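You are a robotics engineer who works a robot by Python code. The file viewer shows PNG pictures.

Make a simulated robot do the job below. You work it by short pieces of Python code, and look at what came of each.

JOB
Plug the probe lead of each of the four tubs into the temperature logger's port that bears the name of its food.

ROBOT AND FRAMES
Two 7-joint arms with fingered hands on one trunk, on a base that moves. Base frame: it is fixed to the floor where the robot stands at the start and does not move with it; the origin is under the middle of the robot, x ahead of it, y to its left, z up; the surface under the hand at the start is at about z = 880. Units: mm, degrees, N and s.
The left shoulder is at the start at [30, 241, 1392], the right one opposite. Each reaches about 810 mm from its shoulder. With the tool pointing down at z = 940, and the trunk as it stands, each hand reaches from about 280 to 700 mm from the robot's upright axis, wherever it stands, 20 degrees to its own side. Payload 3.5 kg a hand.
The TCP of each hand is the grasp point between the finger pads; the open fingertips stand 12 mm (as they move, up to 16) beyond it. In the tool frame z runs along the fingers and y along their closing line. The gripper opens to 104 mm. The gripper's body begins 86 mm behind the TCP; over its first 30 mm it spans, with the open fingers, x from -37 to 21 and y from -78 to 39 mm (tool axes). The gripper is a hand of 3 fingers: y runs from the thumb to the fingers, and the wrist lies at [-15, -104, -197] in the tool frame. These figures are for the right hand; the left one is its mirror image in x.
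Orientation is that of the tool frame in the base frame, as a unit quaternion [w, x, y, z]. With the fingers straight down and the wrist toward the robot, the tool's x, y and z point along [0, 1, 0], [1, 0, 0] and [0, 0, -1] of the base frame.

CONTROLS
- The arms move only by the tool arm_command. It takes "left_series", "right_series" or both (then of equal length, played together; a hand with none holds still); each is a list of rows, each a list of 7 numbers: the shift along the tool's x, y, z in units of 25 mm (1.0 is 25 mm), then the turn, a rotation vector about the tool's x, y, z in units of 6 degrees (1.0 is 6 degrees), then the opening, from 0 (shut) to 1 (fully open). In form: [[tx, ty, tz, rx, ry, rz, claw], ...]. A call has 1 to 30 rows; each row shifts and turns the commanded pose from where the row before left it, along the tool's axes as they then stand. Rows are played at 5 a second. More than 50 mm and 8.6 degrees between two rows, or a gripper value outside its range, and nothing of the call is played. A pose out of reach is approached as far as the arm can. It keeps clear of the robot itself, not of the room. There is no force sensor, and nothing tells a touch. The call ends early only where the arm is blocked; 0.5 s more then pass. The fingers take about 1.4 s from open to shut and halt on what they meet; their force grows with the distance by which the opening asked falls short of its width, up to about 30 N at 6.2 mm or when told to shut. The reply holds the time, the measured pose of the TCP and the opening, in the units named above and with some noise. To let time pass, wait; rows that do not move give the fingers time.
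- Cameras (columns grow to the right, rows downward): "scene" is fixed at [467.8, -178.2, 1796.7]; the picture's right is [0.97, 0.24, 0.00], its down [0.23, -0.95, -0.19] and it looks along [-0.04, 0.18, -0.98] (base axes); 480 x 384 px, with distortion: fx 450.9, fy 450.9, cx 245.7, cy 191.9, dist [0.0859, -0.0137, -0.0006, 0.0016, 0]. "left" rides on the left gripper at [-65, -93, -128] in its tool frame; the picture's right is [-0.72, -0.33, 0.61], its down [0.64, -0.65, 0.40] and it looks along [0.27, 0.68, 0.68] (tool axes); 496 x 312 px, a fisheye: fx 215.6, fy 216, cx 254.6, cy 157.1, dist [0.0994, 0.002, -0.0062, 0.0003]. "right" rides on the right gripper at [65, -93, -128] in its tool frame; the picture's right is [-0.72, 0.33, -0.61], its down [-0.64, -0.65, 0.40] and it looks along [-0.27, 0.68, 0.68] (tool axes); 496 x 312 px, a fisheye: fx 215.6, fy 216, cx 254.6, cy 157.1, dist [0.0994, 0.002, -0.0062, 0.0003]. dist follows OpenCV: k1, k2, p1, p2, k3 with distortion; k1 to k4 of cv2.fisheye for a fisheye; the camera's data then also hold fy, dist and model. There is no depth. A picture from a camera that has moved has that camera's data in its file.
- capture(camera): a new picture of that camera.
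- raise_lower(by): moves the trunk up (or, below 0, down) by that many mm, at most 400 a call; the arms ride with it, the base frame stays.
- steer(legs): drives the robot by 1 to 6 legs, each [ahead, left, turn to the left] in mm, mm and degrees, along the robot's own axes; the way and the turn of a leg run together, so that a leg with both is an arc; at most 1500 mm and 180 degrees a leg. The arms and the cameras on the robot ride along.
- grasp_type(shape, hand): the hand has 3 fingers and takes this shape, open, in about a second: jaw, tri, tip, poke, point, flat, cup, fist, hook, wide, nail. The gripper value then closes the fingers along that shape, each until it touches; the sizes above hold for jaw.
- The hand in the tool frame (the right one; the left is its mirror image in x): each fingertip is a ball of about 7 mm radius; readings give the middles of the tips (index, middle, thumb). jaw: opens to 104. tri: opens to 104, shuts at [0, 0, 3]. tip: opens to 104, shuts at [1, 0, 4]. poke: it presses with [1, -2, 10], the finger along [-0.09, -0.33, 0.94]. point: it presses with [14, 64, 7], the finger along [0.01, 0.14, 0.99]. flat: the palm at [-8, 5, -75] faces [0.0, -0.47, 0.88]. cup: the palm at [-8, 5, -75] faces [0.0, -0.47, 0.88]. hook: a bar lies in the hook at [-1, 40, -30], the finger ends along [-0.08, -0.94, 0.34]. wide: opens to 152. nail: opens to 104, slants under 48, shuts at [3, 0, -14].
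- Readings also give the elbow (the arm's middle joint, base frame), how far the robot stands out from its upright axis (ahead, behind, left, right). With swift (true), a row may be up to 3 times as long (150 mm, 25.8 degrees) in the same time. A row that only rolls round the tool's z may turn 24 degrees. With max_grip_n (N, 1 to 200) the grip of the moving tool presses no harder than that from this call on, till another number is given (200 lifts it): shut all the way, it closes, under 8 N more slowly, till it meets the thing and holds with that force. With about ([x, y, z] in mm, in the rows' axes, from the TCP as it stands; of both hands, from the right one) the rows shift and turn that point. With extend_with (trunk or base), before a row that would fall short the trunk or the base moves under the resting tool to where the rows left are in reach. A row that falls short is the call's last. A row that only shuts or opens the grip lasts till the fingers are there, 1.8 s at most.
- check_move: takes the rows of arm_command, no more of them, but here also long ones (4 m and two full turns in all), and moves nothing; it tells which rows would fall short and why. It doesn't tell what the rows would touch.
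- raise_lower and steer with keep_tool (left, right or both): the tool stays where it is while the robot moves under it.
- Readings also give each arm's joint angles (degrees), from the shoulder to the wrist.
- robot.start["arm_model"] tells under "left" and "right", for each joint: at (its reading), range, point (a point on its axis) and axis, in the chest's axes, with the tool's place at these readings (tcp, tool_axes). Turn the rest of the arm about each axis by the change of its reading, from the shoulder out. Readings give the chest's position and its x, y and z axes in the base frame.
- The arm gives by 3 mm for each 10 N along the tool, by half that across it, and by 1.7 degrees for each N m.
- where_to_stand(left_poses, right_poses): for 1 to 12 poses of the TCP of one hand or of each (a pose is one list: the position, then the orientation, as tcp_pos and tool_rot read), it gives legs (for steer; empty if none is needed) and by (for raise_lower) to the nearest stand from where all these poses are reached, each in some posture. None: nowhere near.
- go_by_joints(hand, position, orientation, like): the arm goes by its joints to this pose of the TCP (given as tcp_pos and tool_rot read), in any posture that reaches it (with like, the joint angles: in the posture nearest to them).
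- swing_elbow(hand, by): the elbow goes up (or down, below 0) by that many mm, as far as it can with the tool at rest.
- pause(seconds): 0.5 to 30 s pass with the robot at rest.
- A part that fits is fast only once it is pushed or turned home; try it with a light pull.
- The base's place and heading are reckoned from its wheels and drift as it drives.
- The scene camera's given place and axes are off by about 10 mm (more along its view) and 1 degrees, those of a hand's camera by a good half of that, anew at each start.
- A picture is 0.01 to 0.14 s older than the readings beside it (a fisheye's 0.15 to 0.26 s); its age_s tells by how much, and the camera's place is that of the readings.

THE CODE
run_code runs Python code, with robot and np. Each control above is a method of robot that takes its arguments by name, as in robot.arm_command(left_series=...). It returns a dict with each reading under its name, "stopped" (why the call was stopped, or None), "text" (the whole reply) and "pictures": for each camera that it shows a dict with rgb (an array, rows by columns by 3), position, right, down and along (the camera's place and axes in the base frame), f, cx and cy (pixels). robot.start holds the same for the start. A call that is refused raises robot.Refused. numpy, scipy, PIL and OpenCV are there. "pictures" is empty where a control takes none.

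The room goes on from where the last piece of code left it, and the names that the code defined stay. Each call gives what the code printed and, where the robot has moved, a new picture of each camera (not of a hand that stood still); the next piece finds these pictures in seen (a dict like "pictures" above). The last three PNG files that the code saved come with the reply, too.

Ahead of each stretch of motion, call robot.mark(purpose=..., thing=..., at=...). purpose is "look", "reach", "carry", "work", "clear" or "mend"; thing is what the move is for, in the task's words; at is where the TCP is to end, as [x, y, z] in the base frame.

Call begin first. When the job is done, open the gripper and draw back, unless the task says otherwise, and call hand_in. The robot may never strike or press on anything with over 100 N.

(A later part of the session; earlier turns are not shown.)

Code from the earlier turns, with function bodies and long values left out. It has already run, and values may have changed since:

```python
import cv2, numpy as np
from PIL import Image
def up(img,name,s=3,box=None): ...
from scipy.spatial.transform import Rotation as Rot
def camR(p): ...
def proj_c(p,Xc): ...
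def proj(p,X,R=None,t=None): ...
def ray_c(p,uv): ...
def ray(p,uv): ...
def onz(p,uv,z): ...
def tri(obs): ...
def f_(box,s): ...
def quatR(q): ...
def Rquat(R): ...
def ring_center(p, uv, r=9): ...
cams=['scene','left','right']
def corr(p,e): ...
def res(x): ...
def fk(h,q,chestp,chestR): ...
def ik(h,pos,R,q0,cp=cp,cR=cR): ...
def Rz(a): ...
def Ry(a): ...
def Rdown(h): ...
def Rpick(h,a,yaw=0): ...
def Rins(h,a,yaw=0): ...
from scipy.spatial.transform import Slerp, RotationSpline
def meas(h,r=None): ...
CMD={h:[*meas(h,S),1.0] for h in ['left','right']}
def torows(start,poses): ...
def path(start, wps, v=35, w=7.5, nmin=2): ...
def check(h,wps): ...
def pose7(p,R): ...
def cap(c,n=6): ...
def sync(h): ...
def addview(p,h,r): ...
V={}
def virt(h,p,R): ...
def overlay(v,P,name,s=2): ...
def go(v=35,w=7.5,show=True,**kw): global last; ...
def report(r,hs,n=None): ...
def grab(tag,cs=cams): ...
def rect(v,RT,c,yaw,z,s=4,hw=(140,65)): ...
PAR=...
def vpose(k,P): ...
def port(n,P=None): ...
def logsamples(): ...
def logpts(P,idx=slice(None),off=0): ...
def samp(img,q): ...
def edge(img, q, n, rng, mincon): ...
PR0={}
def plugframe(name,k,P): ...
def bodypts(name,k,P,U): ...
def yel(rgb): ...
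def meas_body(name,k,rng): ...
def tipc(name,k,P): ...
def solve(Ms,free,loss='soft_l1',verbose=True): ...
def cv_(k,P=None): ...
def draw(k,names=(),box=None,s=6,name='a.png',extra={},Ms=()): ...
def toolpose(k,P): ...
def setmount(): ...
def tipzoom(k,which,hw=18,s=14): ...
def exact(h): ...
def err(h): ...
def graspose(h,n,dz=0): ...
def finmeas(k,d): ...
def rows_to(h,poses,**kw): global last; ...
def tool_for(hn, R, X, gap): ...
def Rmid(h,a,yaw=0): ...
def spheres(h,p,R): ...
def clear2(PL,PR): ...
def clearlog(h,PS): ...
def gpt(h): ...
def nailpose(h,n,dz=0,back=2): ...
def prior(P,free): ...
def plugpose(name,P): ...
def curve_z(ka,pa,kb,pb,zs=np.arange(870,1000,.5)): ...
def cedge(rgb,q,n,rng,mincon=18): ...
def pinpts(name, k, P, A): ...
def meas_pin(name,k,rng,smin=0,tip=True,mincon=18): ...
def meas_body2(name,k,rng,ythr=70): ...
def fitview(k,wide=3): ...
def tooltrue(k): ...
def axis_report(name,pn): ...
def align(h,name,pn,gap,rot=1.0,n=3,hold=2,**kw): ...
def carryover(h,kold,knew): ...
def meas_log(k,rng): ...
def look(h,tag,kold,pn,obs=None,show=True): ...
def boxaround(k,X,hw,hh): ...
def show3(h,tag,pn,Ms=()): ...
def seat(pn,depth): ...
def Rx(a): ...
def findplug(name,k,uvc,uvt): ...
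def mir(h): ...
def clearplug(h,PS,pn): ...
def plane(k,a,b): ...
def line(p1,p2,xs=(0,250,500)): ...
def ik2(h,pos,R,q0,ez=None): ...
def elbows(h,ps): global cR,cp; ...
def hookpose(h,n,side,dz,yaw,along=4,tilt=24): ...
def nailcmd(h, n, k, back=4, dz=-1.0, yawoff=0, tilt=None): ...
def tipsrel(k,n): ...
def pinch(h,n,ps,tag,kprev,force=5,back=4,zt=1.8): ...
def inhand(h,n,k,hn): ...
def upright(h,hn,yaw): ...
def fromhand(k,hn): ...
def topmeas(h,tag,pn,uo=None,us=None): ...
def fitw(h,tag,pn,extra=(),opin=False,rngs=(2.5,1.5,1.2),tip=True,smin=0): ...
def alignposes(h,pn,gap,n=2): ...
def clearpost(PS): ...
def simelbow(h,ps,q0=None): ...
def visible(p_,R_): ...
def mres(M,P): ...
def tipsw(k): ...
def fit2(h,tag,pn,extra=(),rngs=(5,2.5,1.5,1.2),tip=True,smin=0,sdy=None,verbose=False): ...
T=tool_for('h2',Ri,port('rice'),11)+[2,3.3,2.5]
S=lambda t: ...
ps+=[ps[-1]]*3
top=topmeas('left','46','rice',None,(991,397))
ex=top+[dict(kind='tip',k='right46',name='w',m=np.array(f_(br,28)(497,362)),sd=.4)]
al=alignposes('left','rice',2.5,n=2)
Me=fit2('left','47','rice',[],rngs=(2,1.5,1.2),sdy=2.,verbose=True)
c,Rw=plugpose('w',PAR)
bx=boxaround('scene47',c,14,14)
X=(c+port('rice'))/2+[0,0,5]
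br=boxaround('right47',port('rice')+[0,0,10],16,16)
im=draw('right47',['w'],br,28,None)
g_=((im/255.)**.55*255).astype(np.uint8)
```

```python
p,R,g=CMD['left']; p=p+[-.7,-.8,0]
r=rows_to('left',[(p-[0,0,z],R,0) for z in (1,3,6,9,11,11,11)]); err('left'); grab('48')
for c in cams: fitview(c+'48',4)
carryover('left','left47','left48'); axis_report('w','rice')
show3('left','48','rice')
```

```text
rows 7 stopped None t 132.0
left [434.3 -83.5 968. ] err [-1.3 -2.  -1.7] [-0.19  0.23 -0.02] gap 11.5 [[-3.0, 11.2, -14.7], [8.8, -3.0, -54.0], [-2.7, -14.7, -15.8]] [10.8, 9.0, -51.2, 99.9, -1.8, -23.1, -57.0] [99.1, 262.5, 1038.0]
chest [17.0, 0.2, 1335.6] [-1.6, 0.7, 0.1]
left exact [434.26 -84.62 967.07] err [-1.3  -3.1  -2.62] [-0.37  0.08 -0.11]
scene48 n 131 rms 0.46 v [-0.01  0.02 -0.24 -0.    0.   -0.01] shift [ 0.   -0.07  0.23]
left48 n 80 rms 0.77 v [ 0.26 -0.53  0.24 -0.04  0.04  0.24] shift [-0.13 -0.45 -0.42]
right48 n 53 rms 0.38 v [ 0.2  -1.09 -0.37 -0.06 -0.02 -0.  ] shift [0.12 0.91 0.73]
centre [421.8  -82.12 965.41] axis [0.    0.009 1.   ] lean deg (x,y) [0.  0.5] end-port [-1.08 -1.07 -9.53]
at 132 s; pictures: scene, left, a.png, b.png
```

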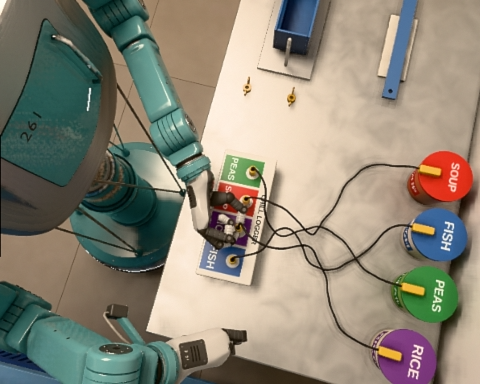

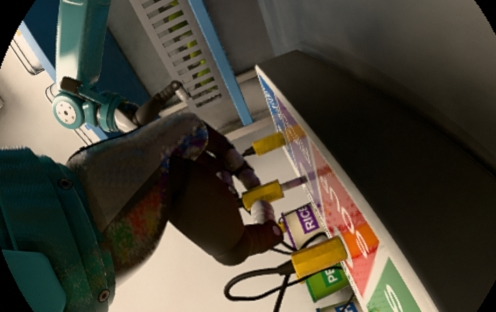

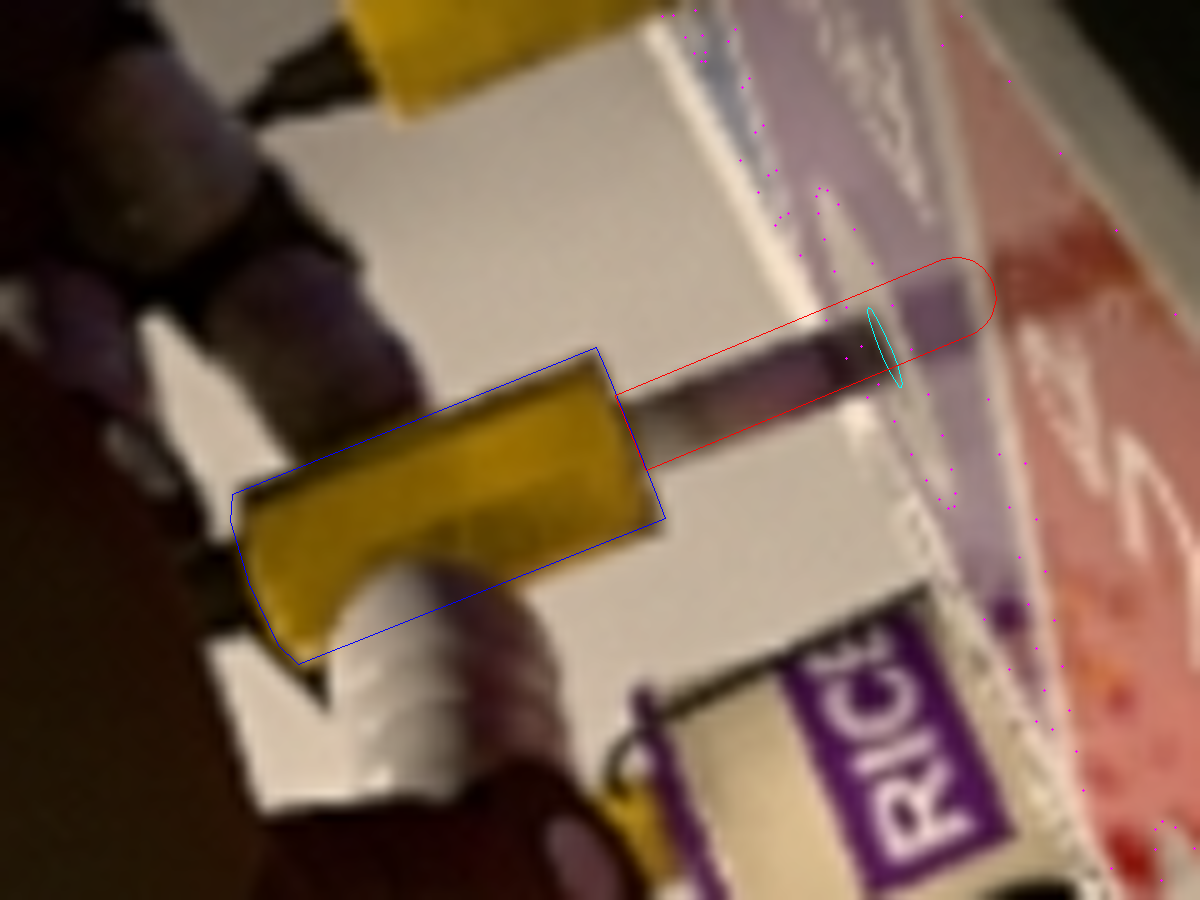

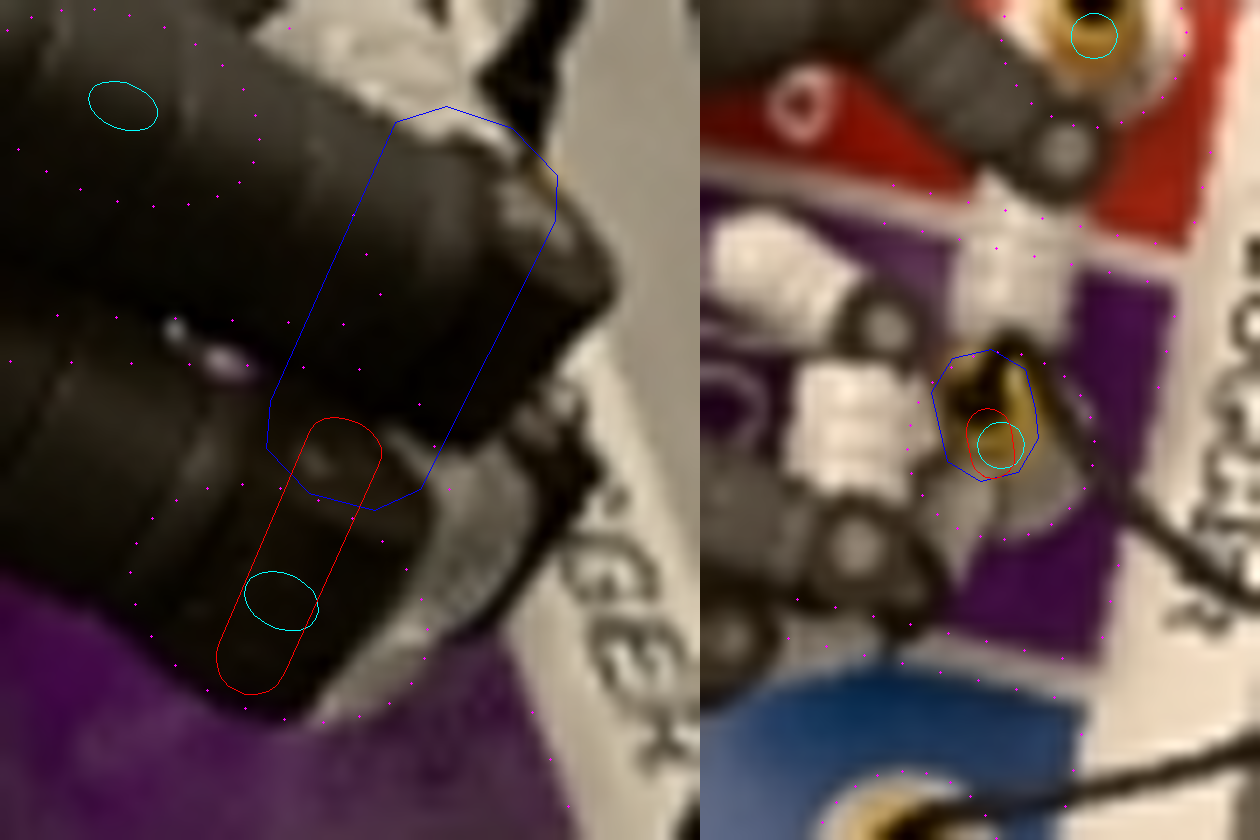

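```python
p,R,g=CMD['left']; p0=p+[.7,.4,0]
r=rows_to('left',[(p0-[0,0,z],R,0) for z in (3,6,8)]); err('left')
r=rows_to('left',[(p0-[0,0,z],R,0) for z in (9,10,13,17,21,25,28,30,31,31,31)],max_grip_n=30); err('left'); grab('49')
for c in ['right','scene']: fitview(c+'49',4)
seat('rice',30); show3('left','49','rice')
def slit(k,pn,s=14):
    b=boxaround(k,port(pn)+[0,0,5],24,24); img=V[k]['rgb'][b[1]:b[3],b[0]:b[2]]; g_=((img/255.)**.6*255).astype(np.uint8); return cv2.resize(g_,None,fx=s,fy=s,interpolation=cv2.INTER_LANCZOS4)
Image.fromarray(slit('left49','rice')).save('c.png')
```

```text
rows 3 stopped None t 133.1
left [435.8 -83.5 961. ] err [-0.5 -2.4 -0.7] [-0.38  0.23 -0.15] gap 11.5 [[-3.0, 11.2, -14.7], [8.8, -3.0, -54.0], [-1.2, -14.7, -15.7]] [10.7, 8.9, -51.2, 98.5, -1.9, -21.7, -57.0] [99.1, 262.5, 1038.0]
chest [16.9, 0.2, 1335.6] [-1.6, 0.7, 0.1]
left exact [435.32 -85.16 961.29] err [-0.94 -4.05 -0.39] [-0.43 -0.01 -0.23]
rows 11 stopped None t 135.4
left [434.6 -83.9 941.3] err [-1.7 -2.8  2.6] [-0.65 -0.17 -0.16] gap 6.9 [[-2.8, 10.4, -13.1], [9.5, -2.0, -58.4], [0.0, -13.5, -14.5]] [10.2, 8.3, -51.1, 94.2, -2.8, -17.3, -56.9] [94.4, 262.0, 1037.3]
chest [16.4, 0.5, 1334.8] [-1.6, 0.7, 0.1]
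left exact [435.08 -86.37 941.36] err [-1.18 -5.26  2.67] [-0.47 -0.17 -0.33]
right49 n 58 rms 0.68 v [-0.3  -0.45 -0.74 -0.05  0.03 -0.3 ] shift [-0.62  0.55  0.4 ]
scene49 n 138 rms 0.49 v [-0.04  0.18 -0.29  0.01  0.   -0.01] shift [ 0.02 -0.23  0.26]
at 135 s; pictures: scene, left, a.png, b.png, c.png
```

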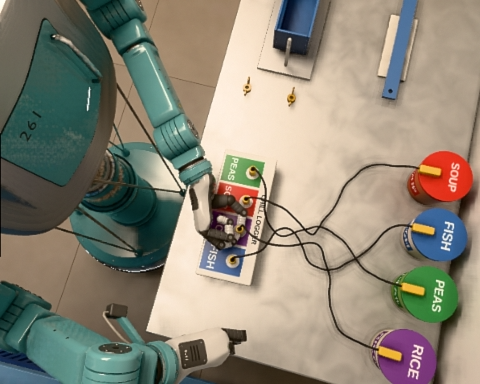

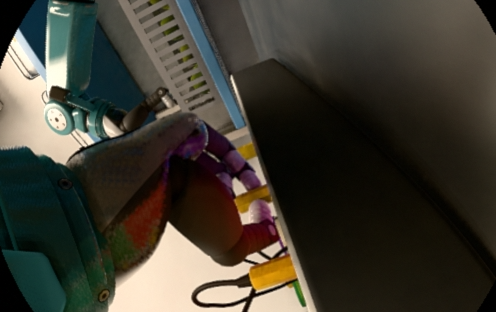

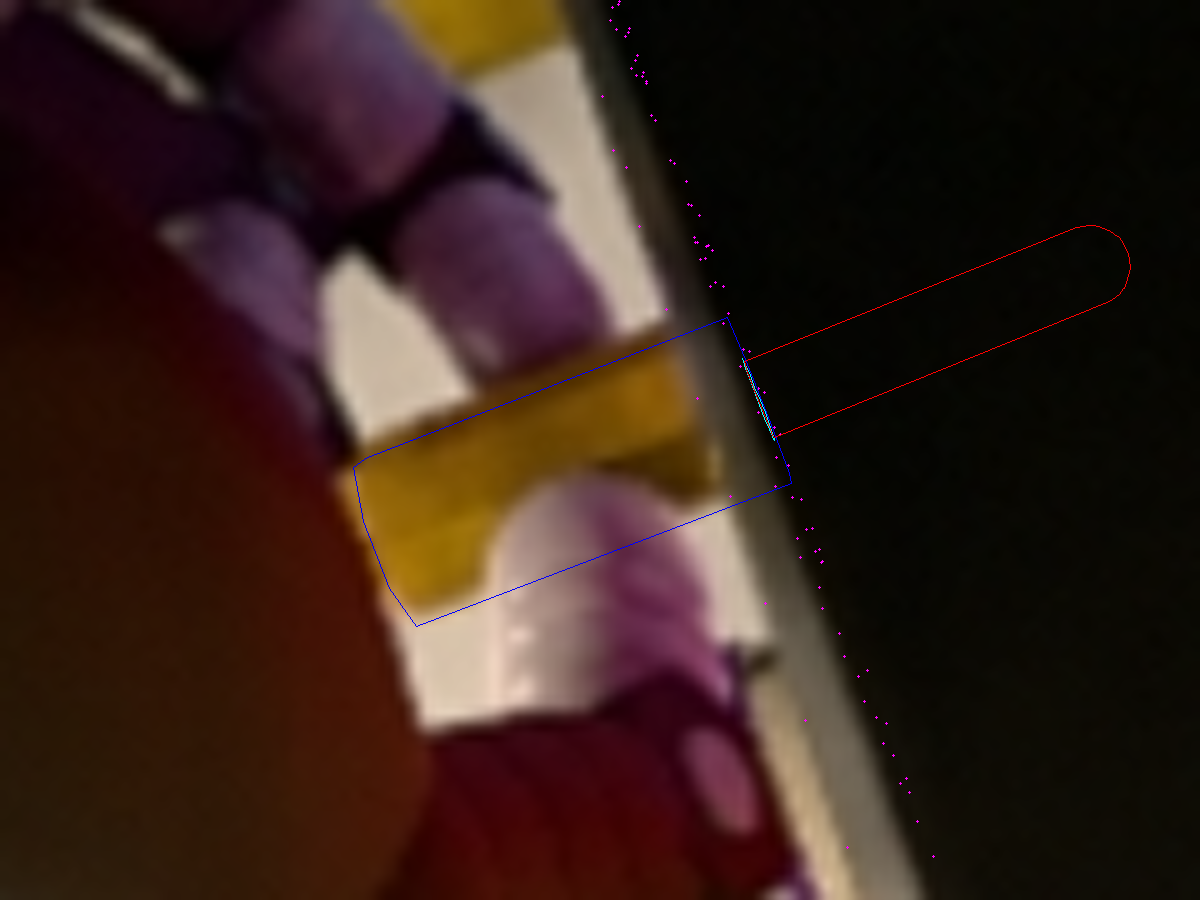

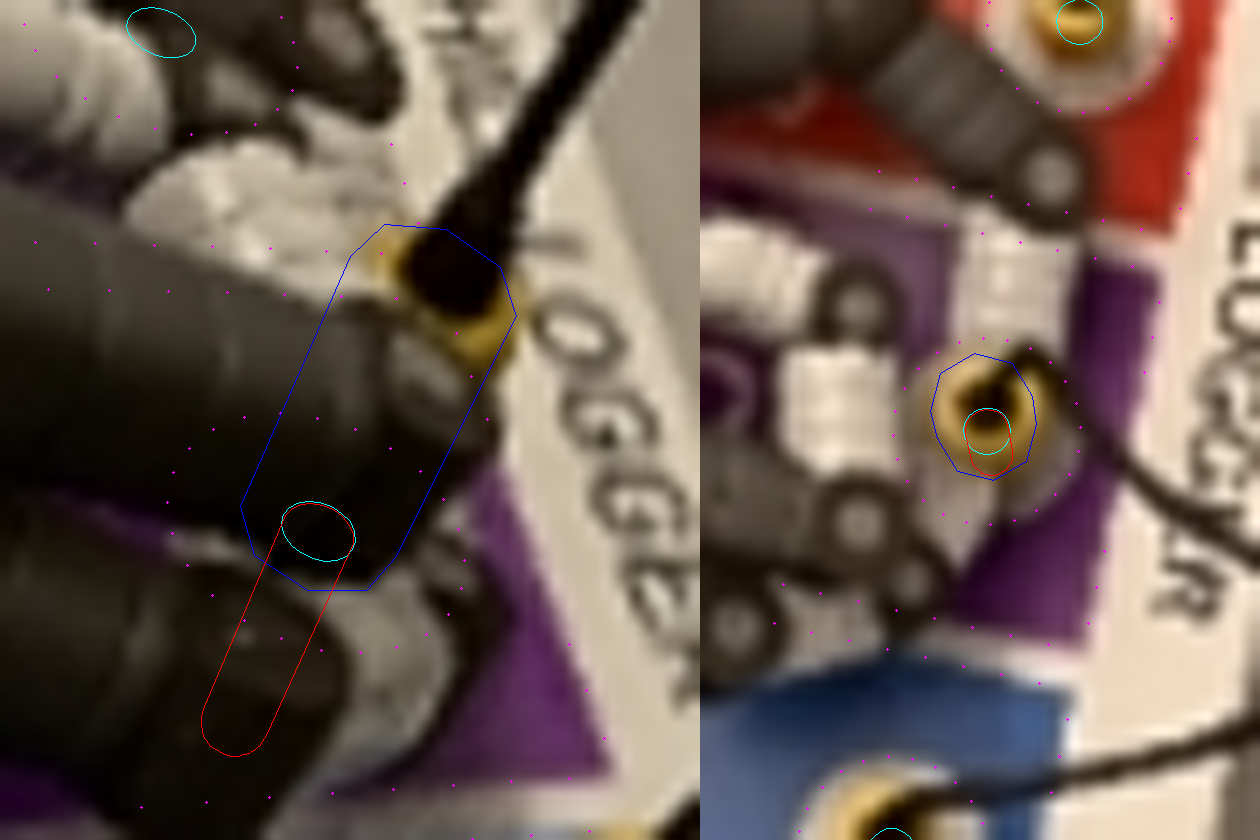

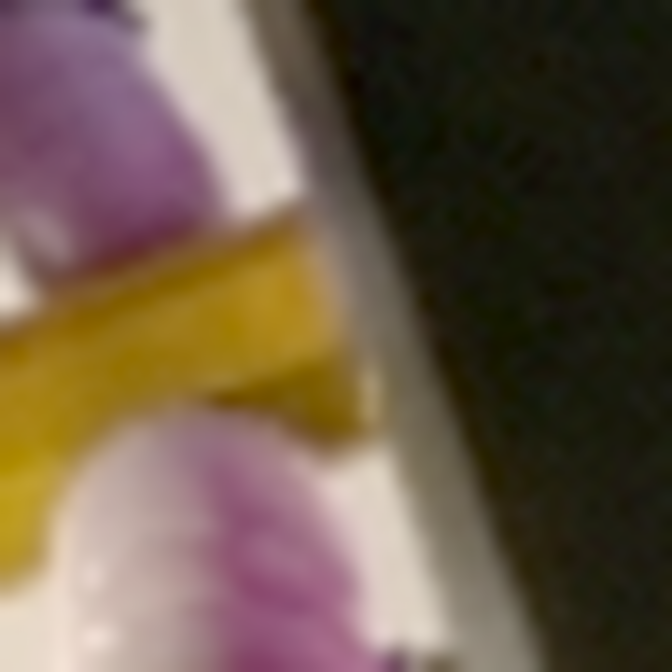

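```python
p,R,g=CMD['left']; p0=p.copy()
r=rows_to('left',[(p0-[0,0,z],R,0) for z in (2,4,5,5,5)]); err('left'); grab('50')
for c in ['right','scene']: fitview(c+'50',4)
ims=[]; ims2=[]
for t in ['49','50']:
    c,_=plugpose('w',PAR)
    ims.append(draw('right'+t,['w'],boxaround('right49',c+[0,0,10],16,16),20,None))
    ims2.append(cv2.resize(V['left'+t]['rgb'][130:312,180:330],None,fx=5,fy=5,interpolation=cv2.INTER_CUBIC))
Image.fromarray(np.hstack(ims)).save('a.png'); Image.fromarray(np.hstack(ims2)).save('b.png')
```

```text
rows 5 stopped None t 136.5
left [434.8 -85.2 940.4] err [-1.5 -4.1  6.7] [-0.77 -0.48 -0.21] gap 6.9 [[-2.8, 10.4, -13.1], [9.5, -2.0, -58.4], [0.0, -13.5, -14.5]] [10.0, 8.1, -51.0, 93.7, -3.1, -16.6, -56.9] [94.2, 262.1, 1037.1]
chest [16.0, 0.9, 1334.8] [-1.6, 0.7, 0.1]
left exact [434.81 -83.52 940.97] err [-1.45 -2.41  7.29] [-0.81 -0.43 -0.27]
right50 n 59 rms 0.63 v [ 0.88 -0.07 -0.55  0.08 -0.17 -0.31] shift [ 0.1  -0.3   0.99]
scene50 n 140 rms 0.46 v [-0.05  0.15 -0.23  0.    0.   -0.01] shift [-0.   -0.2   0.19]
at 137 s; pictures: scene, a.png, b.png
```

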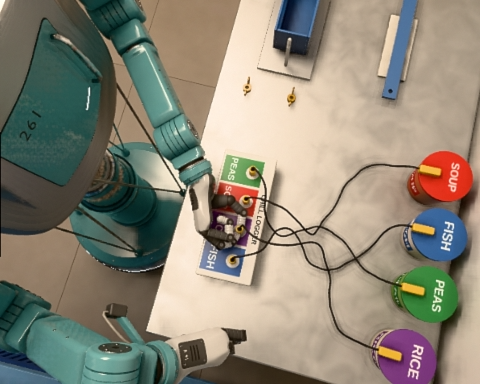

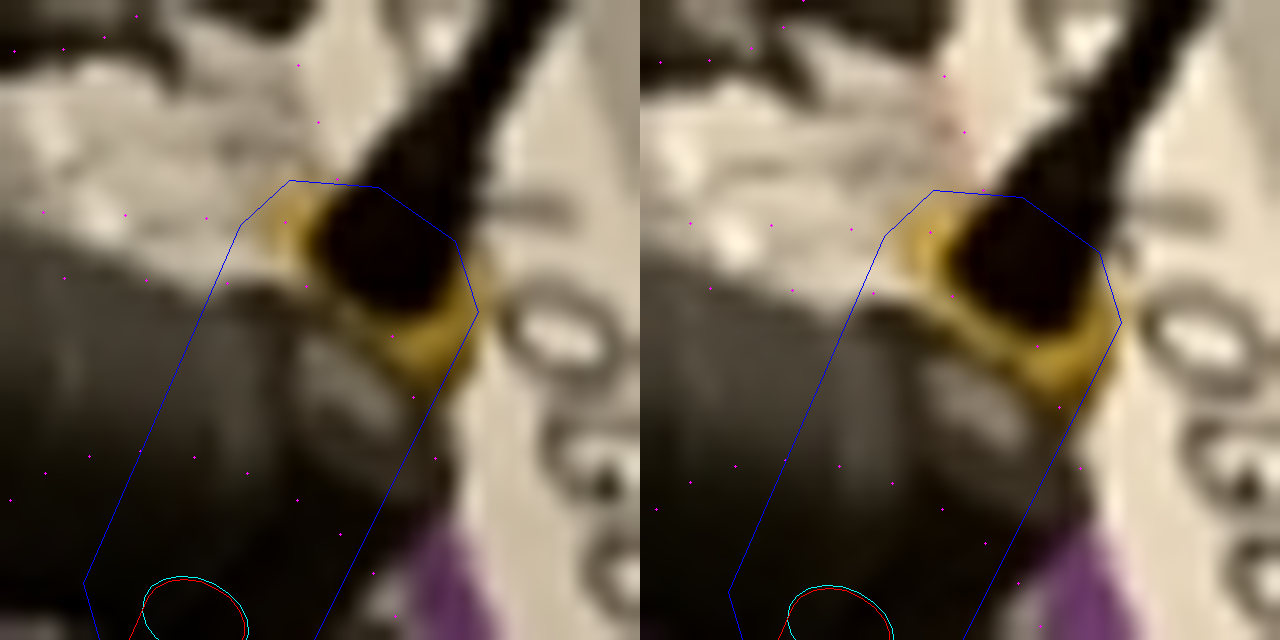

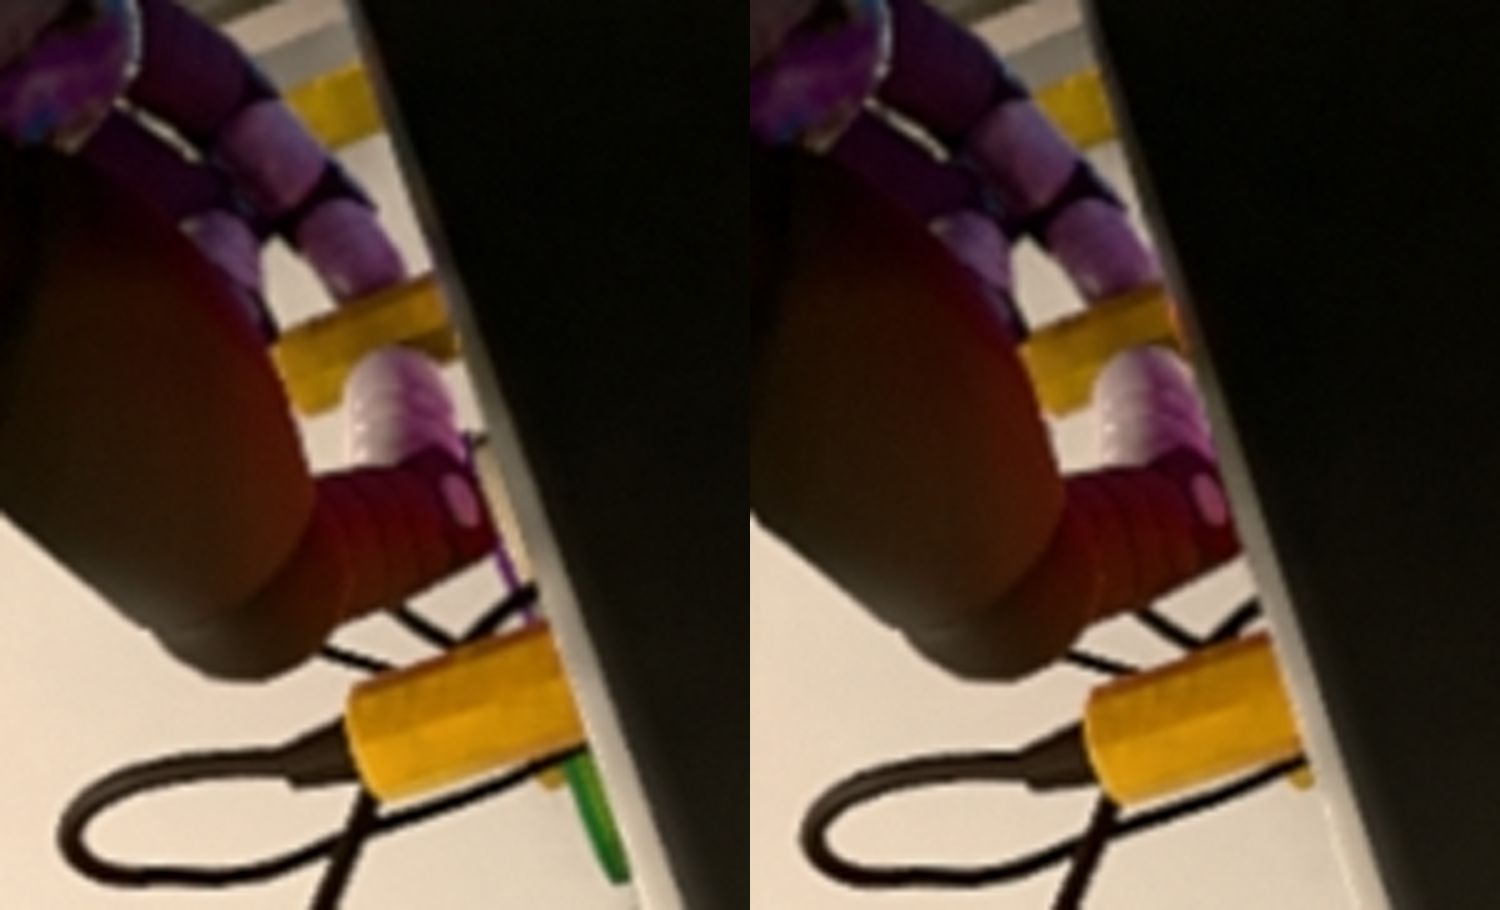

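```python
p,R,g=CMD['left']; p0=p.copy()
robot.mark(purpose="work",thing="light pull on the RICE plug",at=(p0+[0,0,14]).round().tolist())
r=rows_to('left',[(p0+[0,0,z],R,0) for z in (4,7,8.5)]); err('left')
r=rows_to('left',[(p0+[0,0,z],R,0) for z in (8.5,8.5,10.5,12.5,14,14,14)],max_grip_n=4); err('left'); grab('51')
for c in ['right','scene']: fitview(c+'51',4)
show3('left','51','rice')
Image.fromarray(slit('left51','rice')).save('c.png')
```

```text
rows 3 stopped None t 137.3
left [434.2 -83.8 941.1] err [-2.1 -2.7 -1.1] [-0.21  0.38 -0.18] gap 6.7 [[-2.8, 10.4, -13.1], [9.5, -2.0, -58.4], [-1.2, -13.4, -14.9]] [10.3, 8.4, -51.3, 94.6, -2.7, -18.1, -56.7] [92.6, 263.7, 1035.5]
chest [16.0, -0.0, 1333.3] [-1.6, 0.6, 0.1]
left exact [434.8  -84.55 941.08] err [-1.46 -3.44 -1.1 ] [-0.18  0.23 -0.28]
rows 7 stopped None t 139.0
left [434.6 -84.1 942.2] err [-1.7 -3.  -5.5] [-0.12  0.22 -0.12] gap 8.1 [[-3.5, 10.6, -13.5], [9.8, -3.4, -57.6], [-1.8, -13.7, -15.6]] [10.2, 8.4, -51.2, 95.1, -2.9, -18.6, -56.7] [93.7, 260.4, 1036.2]
chest [16.2, 0.1, 1333.4] [-1.6, 0.7, 0.1]
left exact [434.68 -85.12 941.43] err [-1.58 -4.01 -6.26] [-0.13  0.17 -0.17]
right51 n 60 rms 0.66 v [ 0.28 -0.51 -0.68 -0.12 -0.   -0.27] shift [-0.23  0.36  0.79]
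scene51 n 138 rms 0.41 v [-0.03  0.11 -0.28  0.    0.   -0.01] shift [ 0.01 -0.16  0.26]
at 139 s; pictures: scene, a.png, b.png, c.png
```

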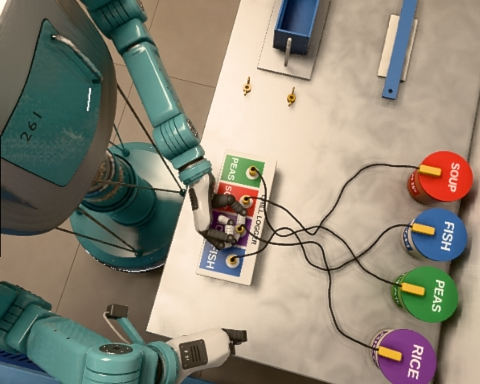

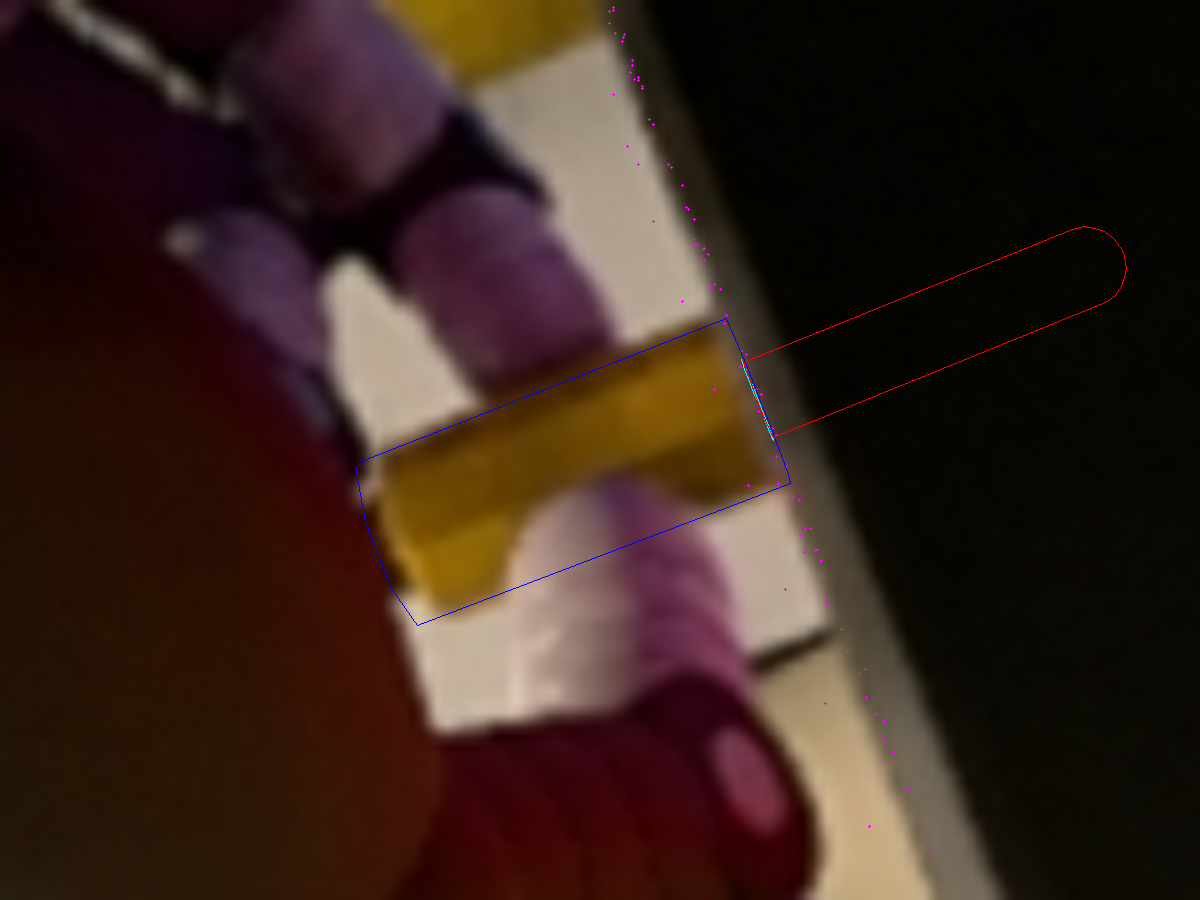

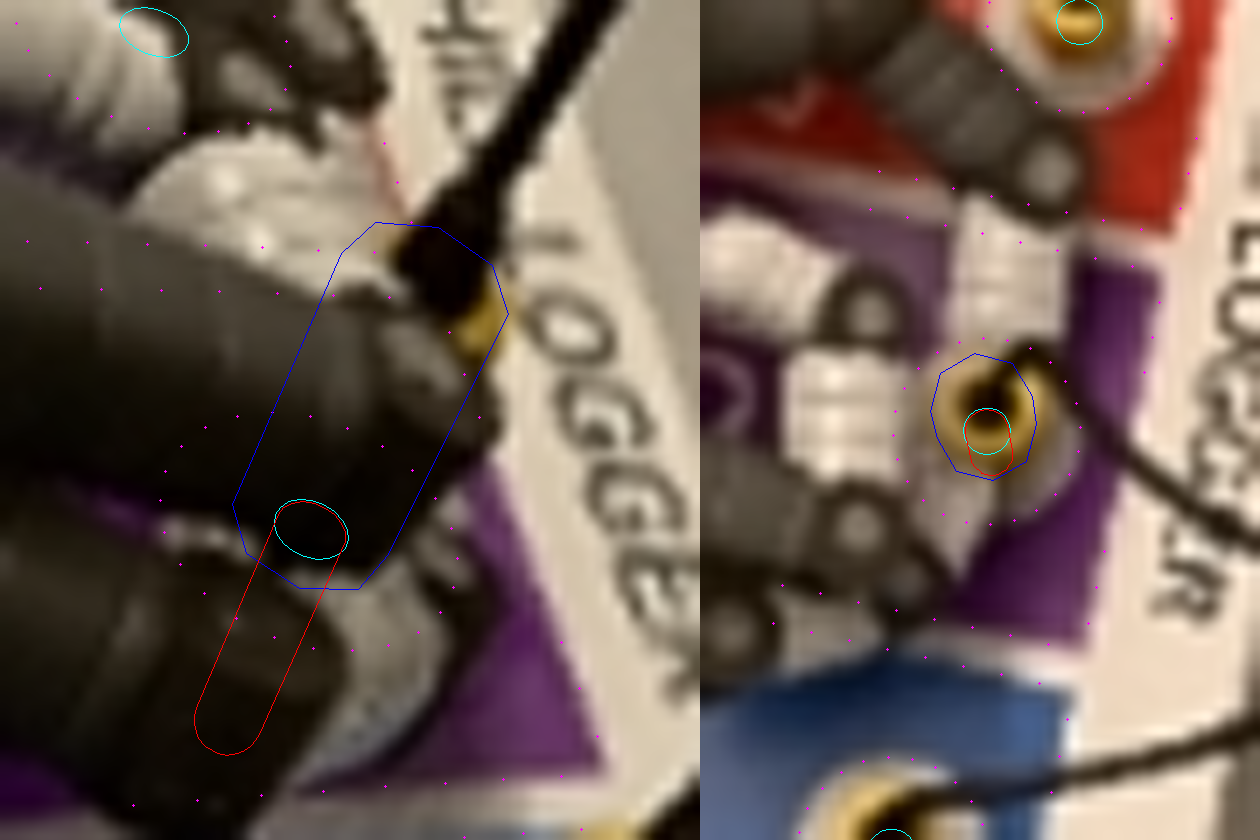

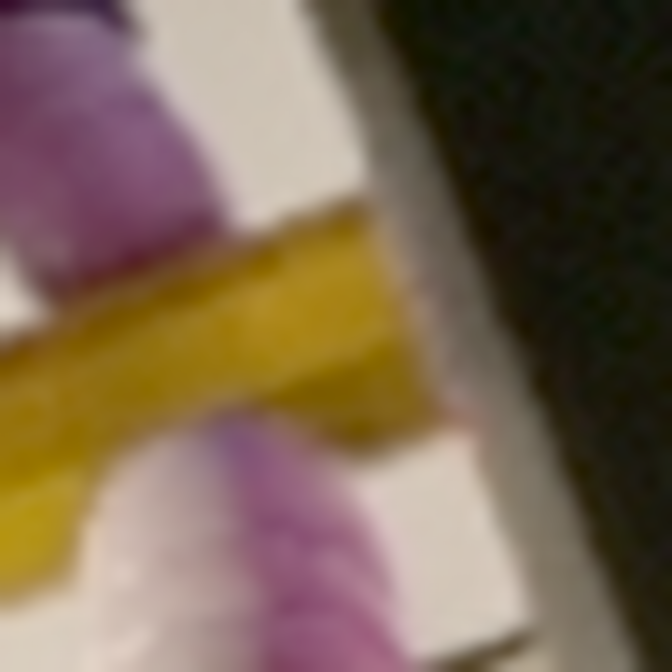

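```python
p,R,g=CMD['left']; p=p-[0,0,2]
SL=Slerp([0,1],Rot.from_matrix([R,Rpick('left',28,0)])); S=lambda t:SL(t).as_matrix()
rel=[(p,R,.18),(p+[-3,0,1],R,.2),(p+[-14,0,5],R,.2)]
wps=[(p+[-42,0,28],R,.22),(np.array([372,-55,1025.]),S(.12),.4),(np.array([358,30,1080.]),S(.3),.8),(np.array([355,110,1095.]),S(.4),1.)]
ps=rel+path(rel[-1],wps,35,7.5); ps+=[ps[-1]]*2
print(len(ps))
for n in ['fish','rice','soup','peas']: print(n,clearplug('left',ps,n))
print('post',clearpost(ps)); print('log',clearlog('left',ps)); elbows('left',ps); print(check('left',ps))
print(np.array([a[0] for a in ps]).round())
```

```text
15
fish [ 14.  15.  21.  32.  49.  69.  93. 122. 152. 181. 210. 231. 241. 241.
 241.]
rice [  2.   2.   6.  15.  33.  44.  61.  86. 114. 139. 164. 182. 192. 192.
 192.]
soup [  3.   3.   6.  15.  32.  41.  53.  73.  89. 106. 127. 142. 150. 150.
 150.]
peas [ 53.  54.  60.  66.  72.  67.  67.  74.  83.  95. 104. 112. 117. 117.
 117.]
post [242. 243. 250. 259. 273. 277. 279. 277. 265. 243. 220. 203. 194. 194.
 194.]
log [  7.   8.  12.  22.  46.  76. 100. 122. 139. 150. 159. 165. 166. 166.
 166.]
elbow y [265. 265. 266. 268. 273. 283. 292. 305. 322. 342. 365. 382. 390. 390.
 390.] z [1036. 1036. 1034. 1033. 1032. 1035. 1038. 1044. 1053. 1063. 1075. 1083.
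 1087. 1087. 1087.] end q [ 18.  31. -19. 140.  58. -85. -46.]
every row is in reach
left fingertips at the last pose, as now bent (base frame): [[345.0, 98.0, 1103.0], [335.0, 116.0, 1146.0], [346.0, 123.0, 1103.0]]
[[ 436.  -81.  946.]
 [ 433.  -81.  947.]
 [ 422.  -81.  951.]
 [ 408.  -81.  960.]
 [ 388.  -79.  984.]
 [ 376.  -64. 1013.]
 [ 369.  -44. 1036.]
 [ 363.  -18. 1057.]
 [ 359.   12. 1074.]
 [ 357.   43. 1084.]
 [ 356.   75. 1091.]
 [ 355.   98. 1094.]
 [ 355.  110. 1095.]
 [ 355.  110. 1095.]
 [ 355.  110. 1095.]]
at 139 s; pictures: scene
```

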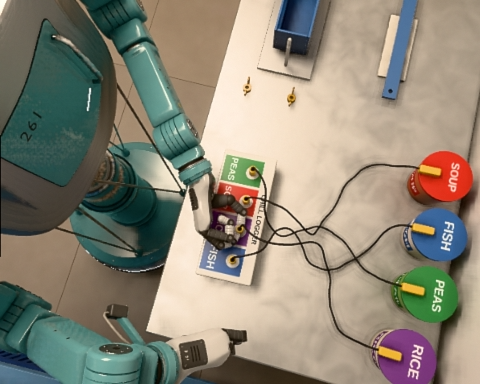

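```python
wps=[(p+[-42,0,28],R,.22),(np.array([372,-55,1025.]),S(.1),.4),(np.array([360,50,1085.]),S(.25),1.)]
ps=rel+path(rel[-1],wps,35,7.5); ps+=[ps[-1]]*2
t=check('left',ps); print(t); assert 'short' not in t
robot.mark(purpose="clear",thing="RICE plug and the logger",at=ps[-1][0].round().tolist())
r=rows_to('left',ps,max_grip_n=5); err('left'); grab('52')
for c in cams: fitview(c+'52',4)
names=[]
for n in ['peas','soup','rice','fish']:
    PR0['s'+n]=np.array([[0,0,1.],[0,1,0],[-1,0,0]]).T; PAR['s'+n]=np.r_[port(n)+[0,0,15.1],0,0,0]; names.append('s'+n)
up(V['scene52']['rgb'],'a.png',3)
draw('right52',names,(60,0,220,130),8,'b.png')
draw('left52',names,boxaround('left52',port('soup')+[0,-20,10],70,70),8,'c.png')
```

```text
every row is in reach
left fingertips at the last pose, as now bent (base frame): [[348.0, 38.0, 1091.0], [328.0, 57.0, 1130.0], [349.0, 63.0, 1091.0]]
rows 13 stopped None t 142.1
left [ 359.4   48.3 1082.9] err [-0.6 -1.7 -2.1] [-0.36  0.1  -0.31] gap 95.0 [[-0.3, 57.7, 2.0], [8.9, -3.8, -46.9], [-0.2, -59.9, 1.8]] [13.9, 27.3, -33.9, 142.5, 33.8, -71.3, -48.7] [113.9, 362.9, 1065.8]
chest [16.2, 0.1, 1332.9] [-1.6, 0.7, 0.1]
left exact [ 359.53   48.33 1083.63] err [-0.47 -1.67 -1.37] [-0.39  0.07 -0.36]
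scene52 n 198 rms 0.37 v [ 0.1  -0.31  0.07 -0.02 -0.01  0.02] shift [ 0.02  0.33 -0.01]
left52 n 188 rms 0.4 v [ 0.6  -0.34  0.37 -0.09  0.13  0.2 ] shift [-0.1  -0.35 -0.7 ]
right52 n 135 rms 0.41 v [ 1.09  0.21 -0.31 -0.04 -0.23 -0.09] shift [ 0.33 -0.64  0.9 ]
at 143 s; pictures: scene, left, a.png, b.png, c.png
```

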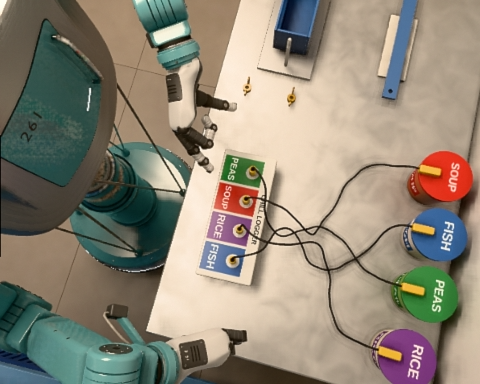

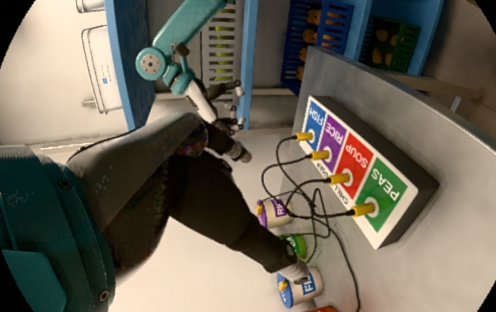

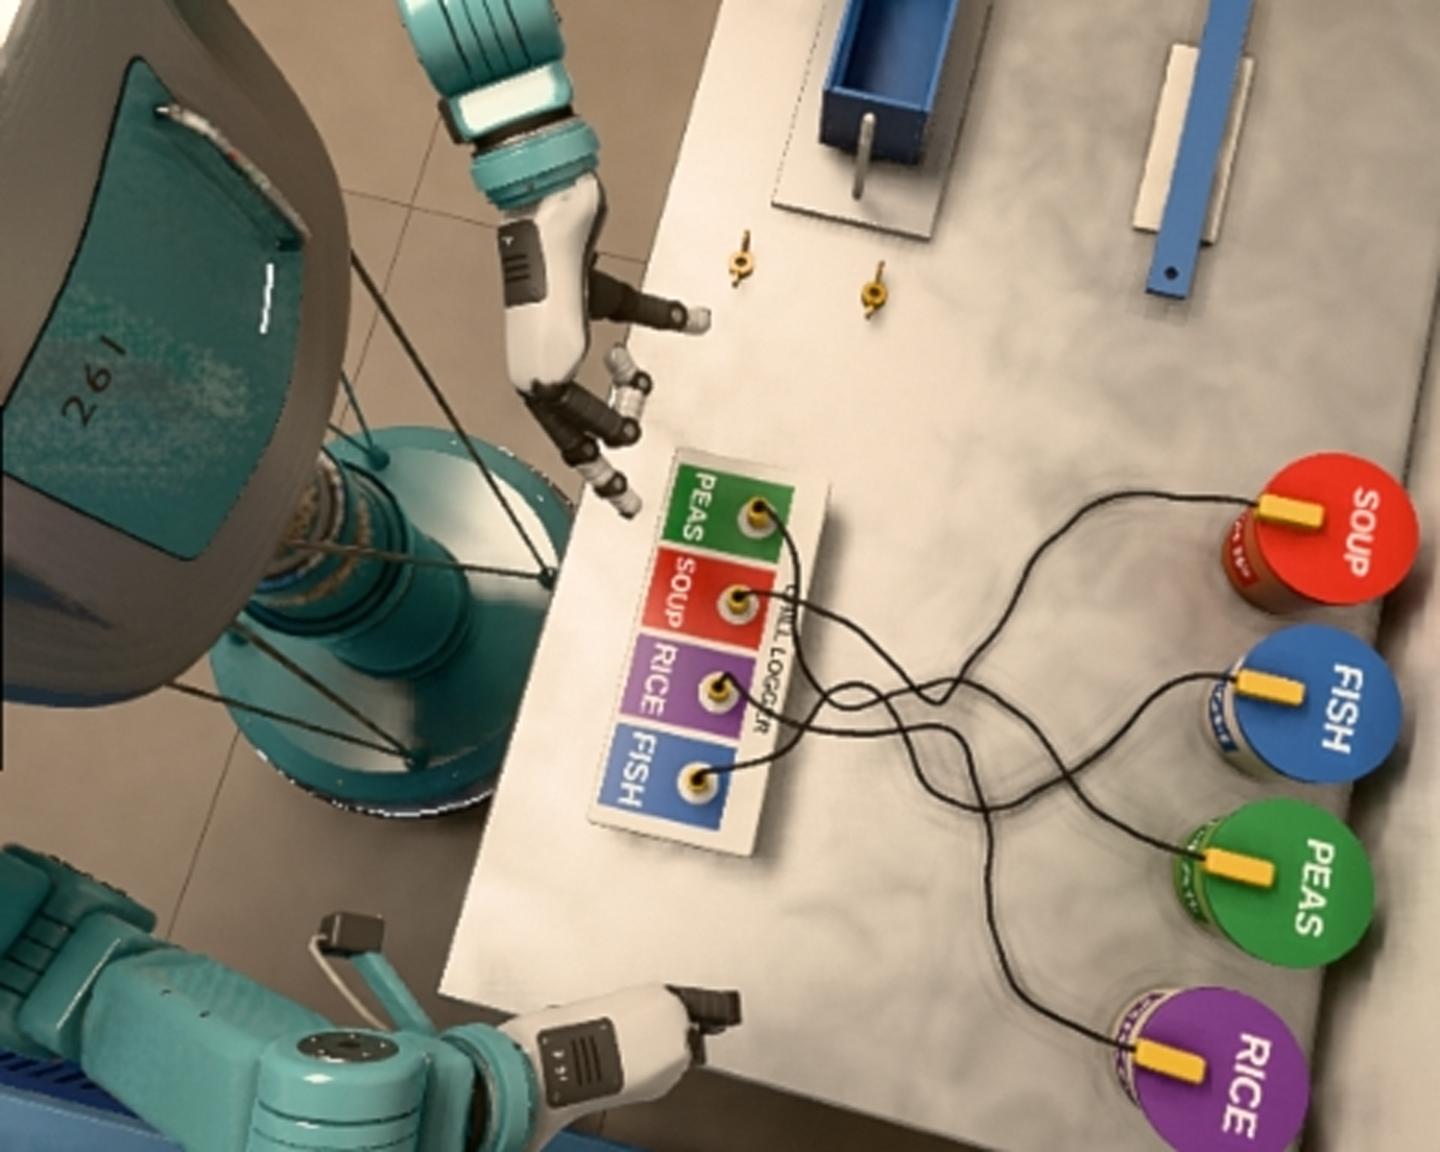

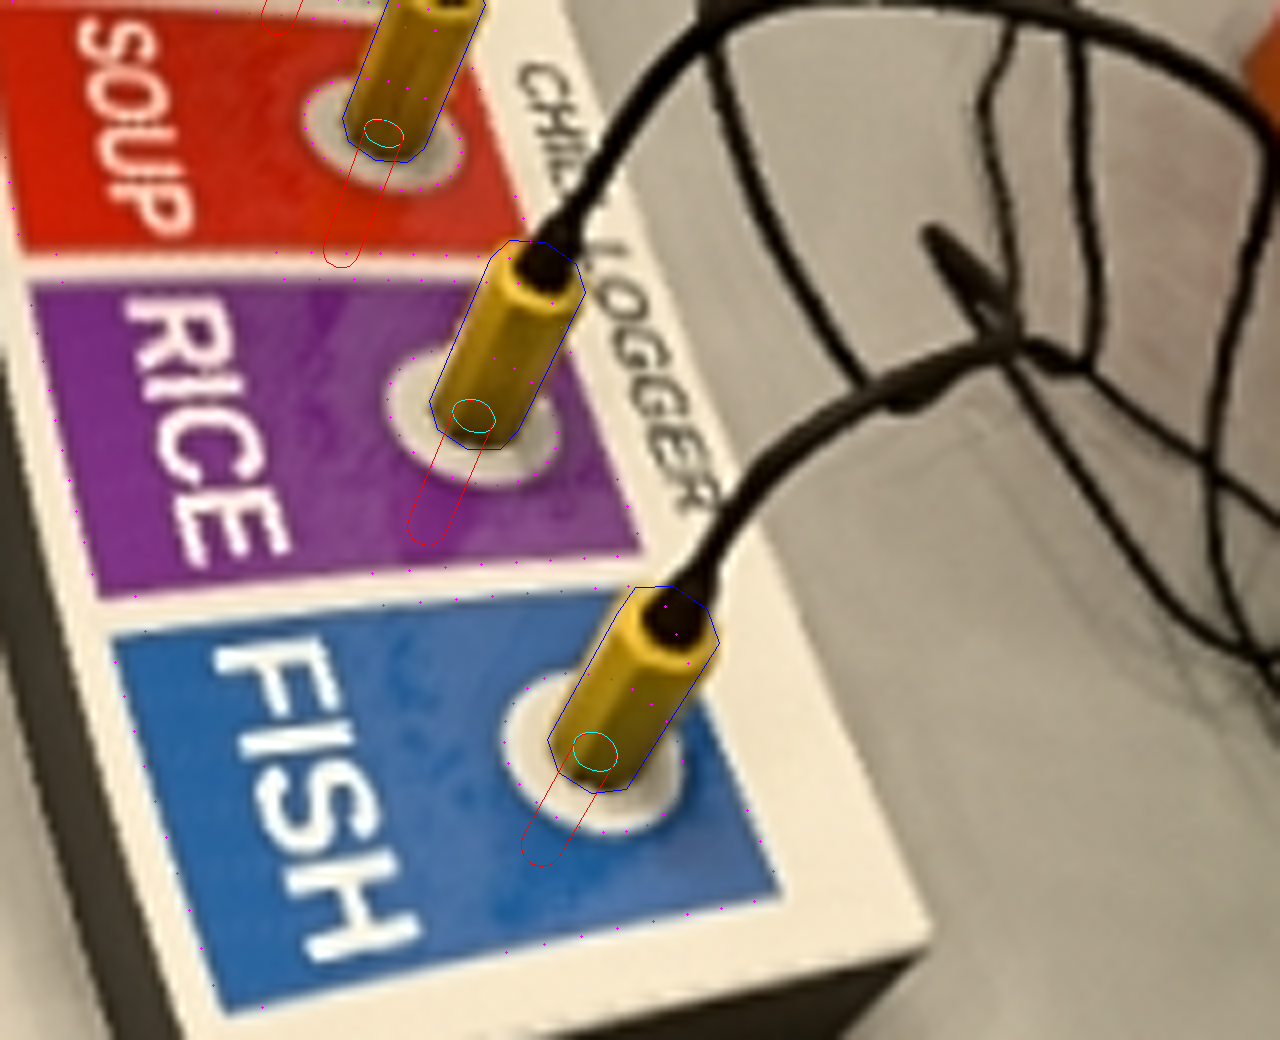

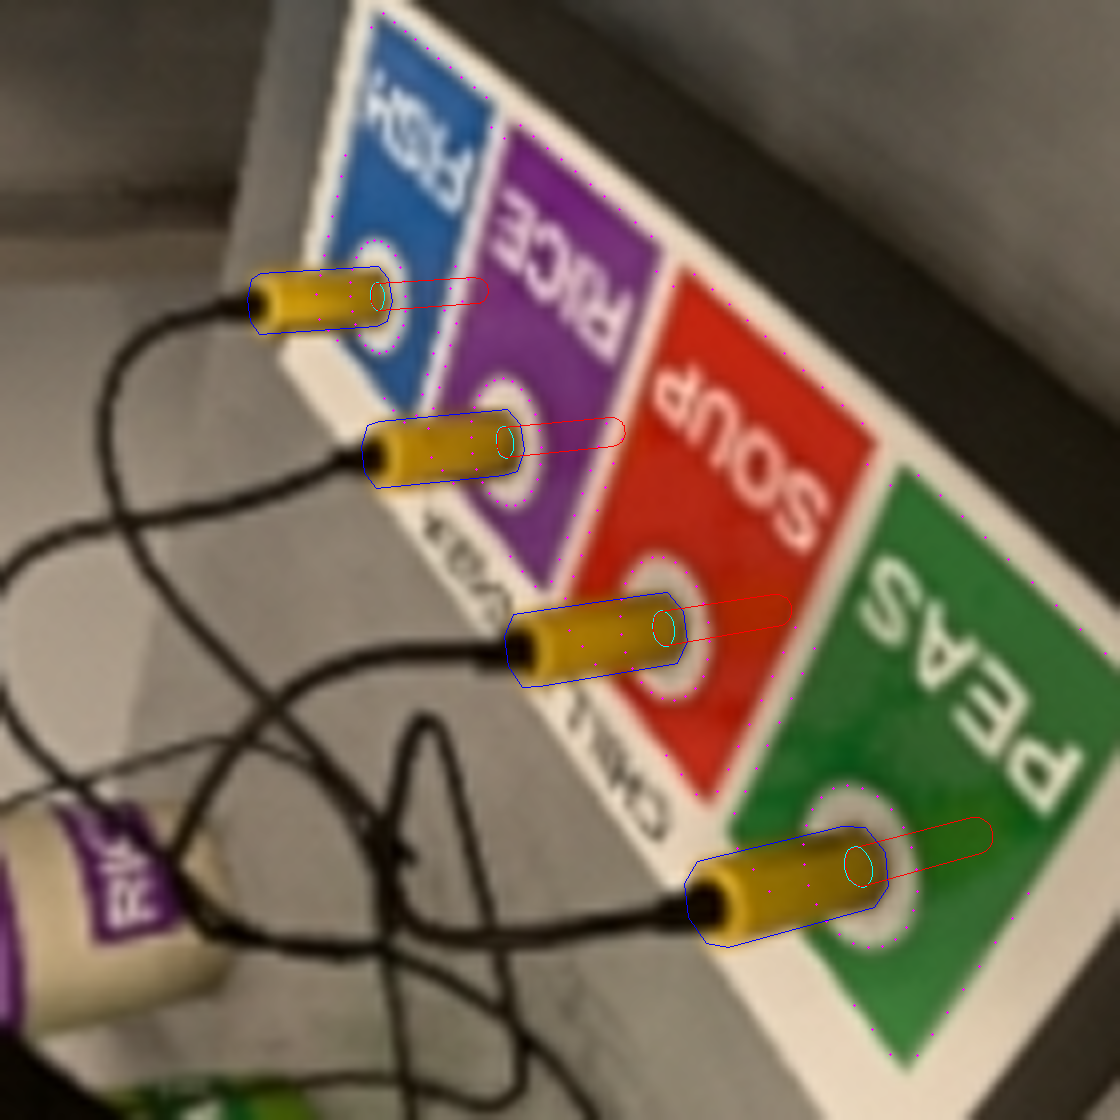

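```python
a=robot.start['pictures']['scene']['rgb']; b=V['scene52']['rgb']
Image.fromarray(cv2.resize(np.hstack([a,b]),None,fx=2,fy=2,interpolation=cv2.INTER_CUBIC)).save('a.png')
d=np.abs(cv2.GaussianBlur(a,(0,0),1).astype(int)-cv2.GaussianBlur(b,(0,0),1).astype(int)).max(2)
up(np.clip(d*3,0,255).astype(np.uint8),'b.png',2)
```

```text
at 143 s; pictures: a.png, b.png
```

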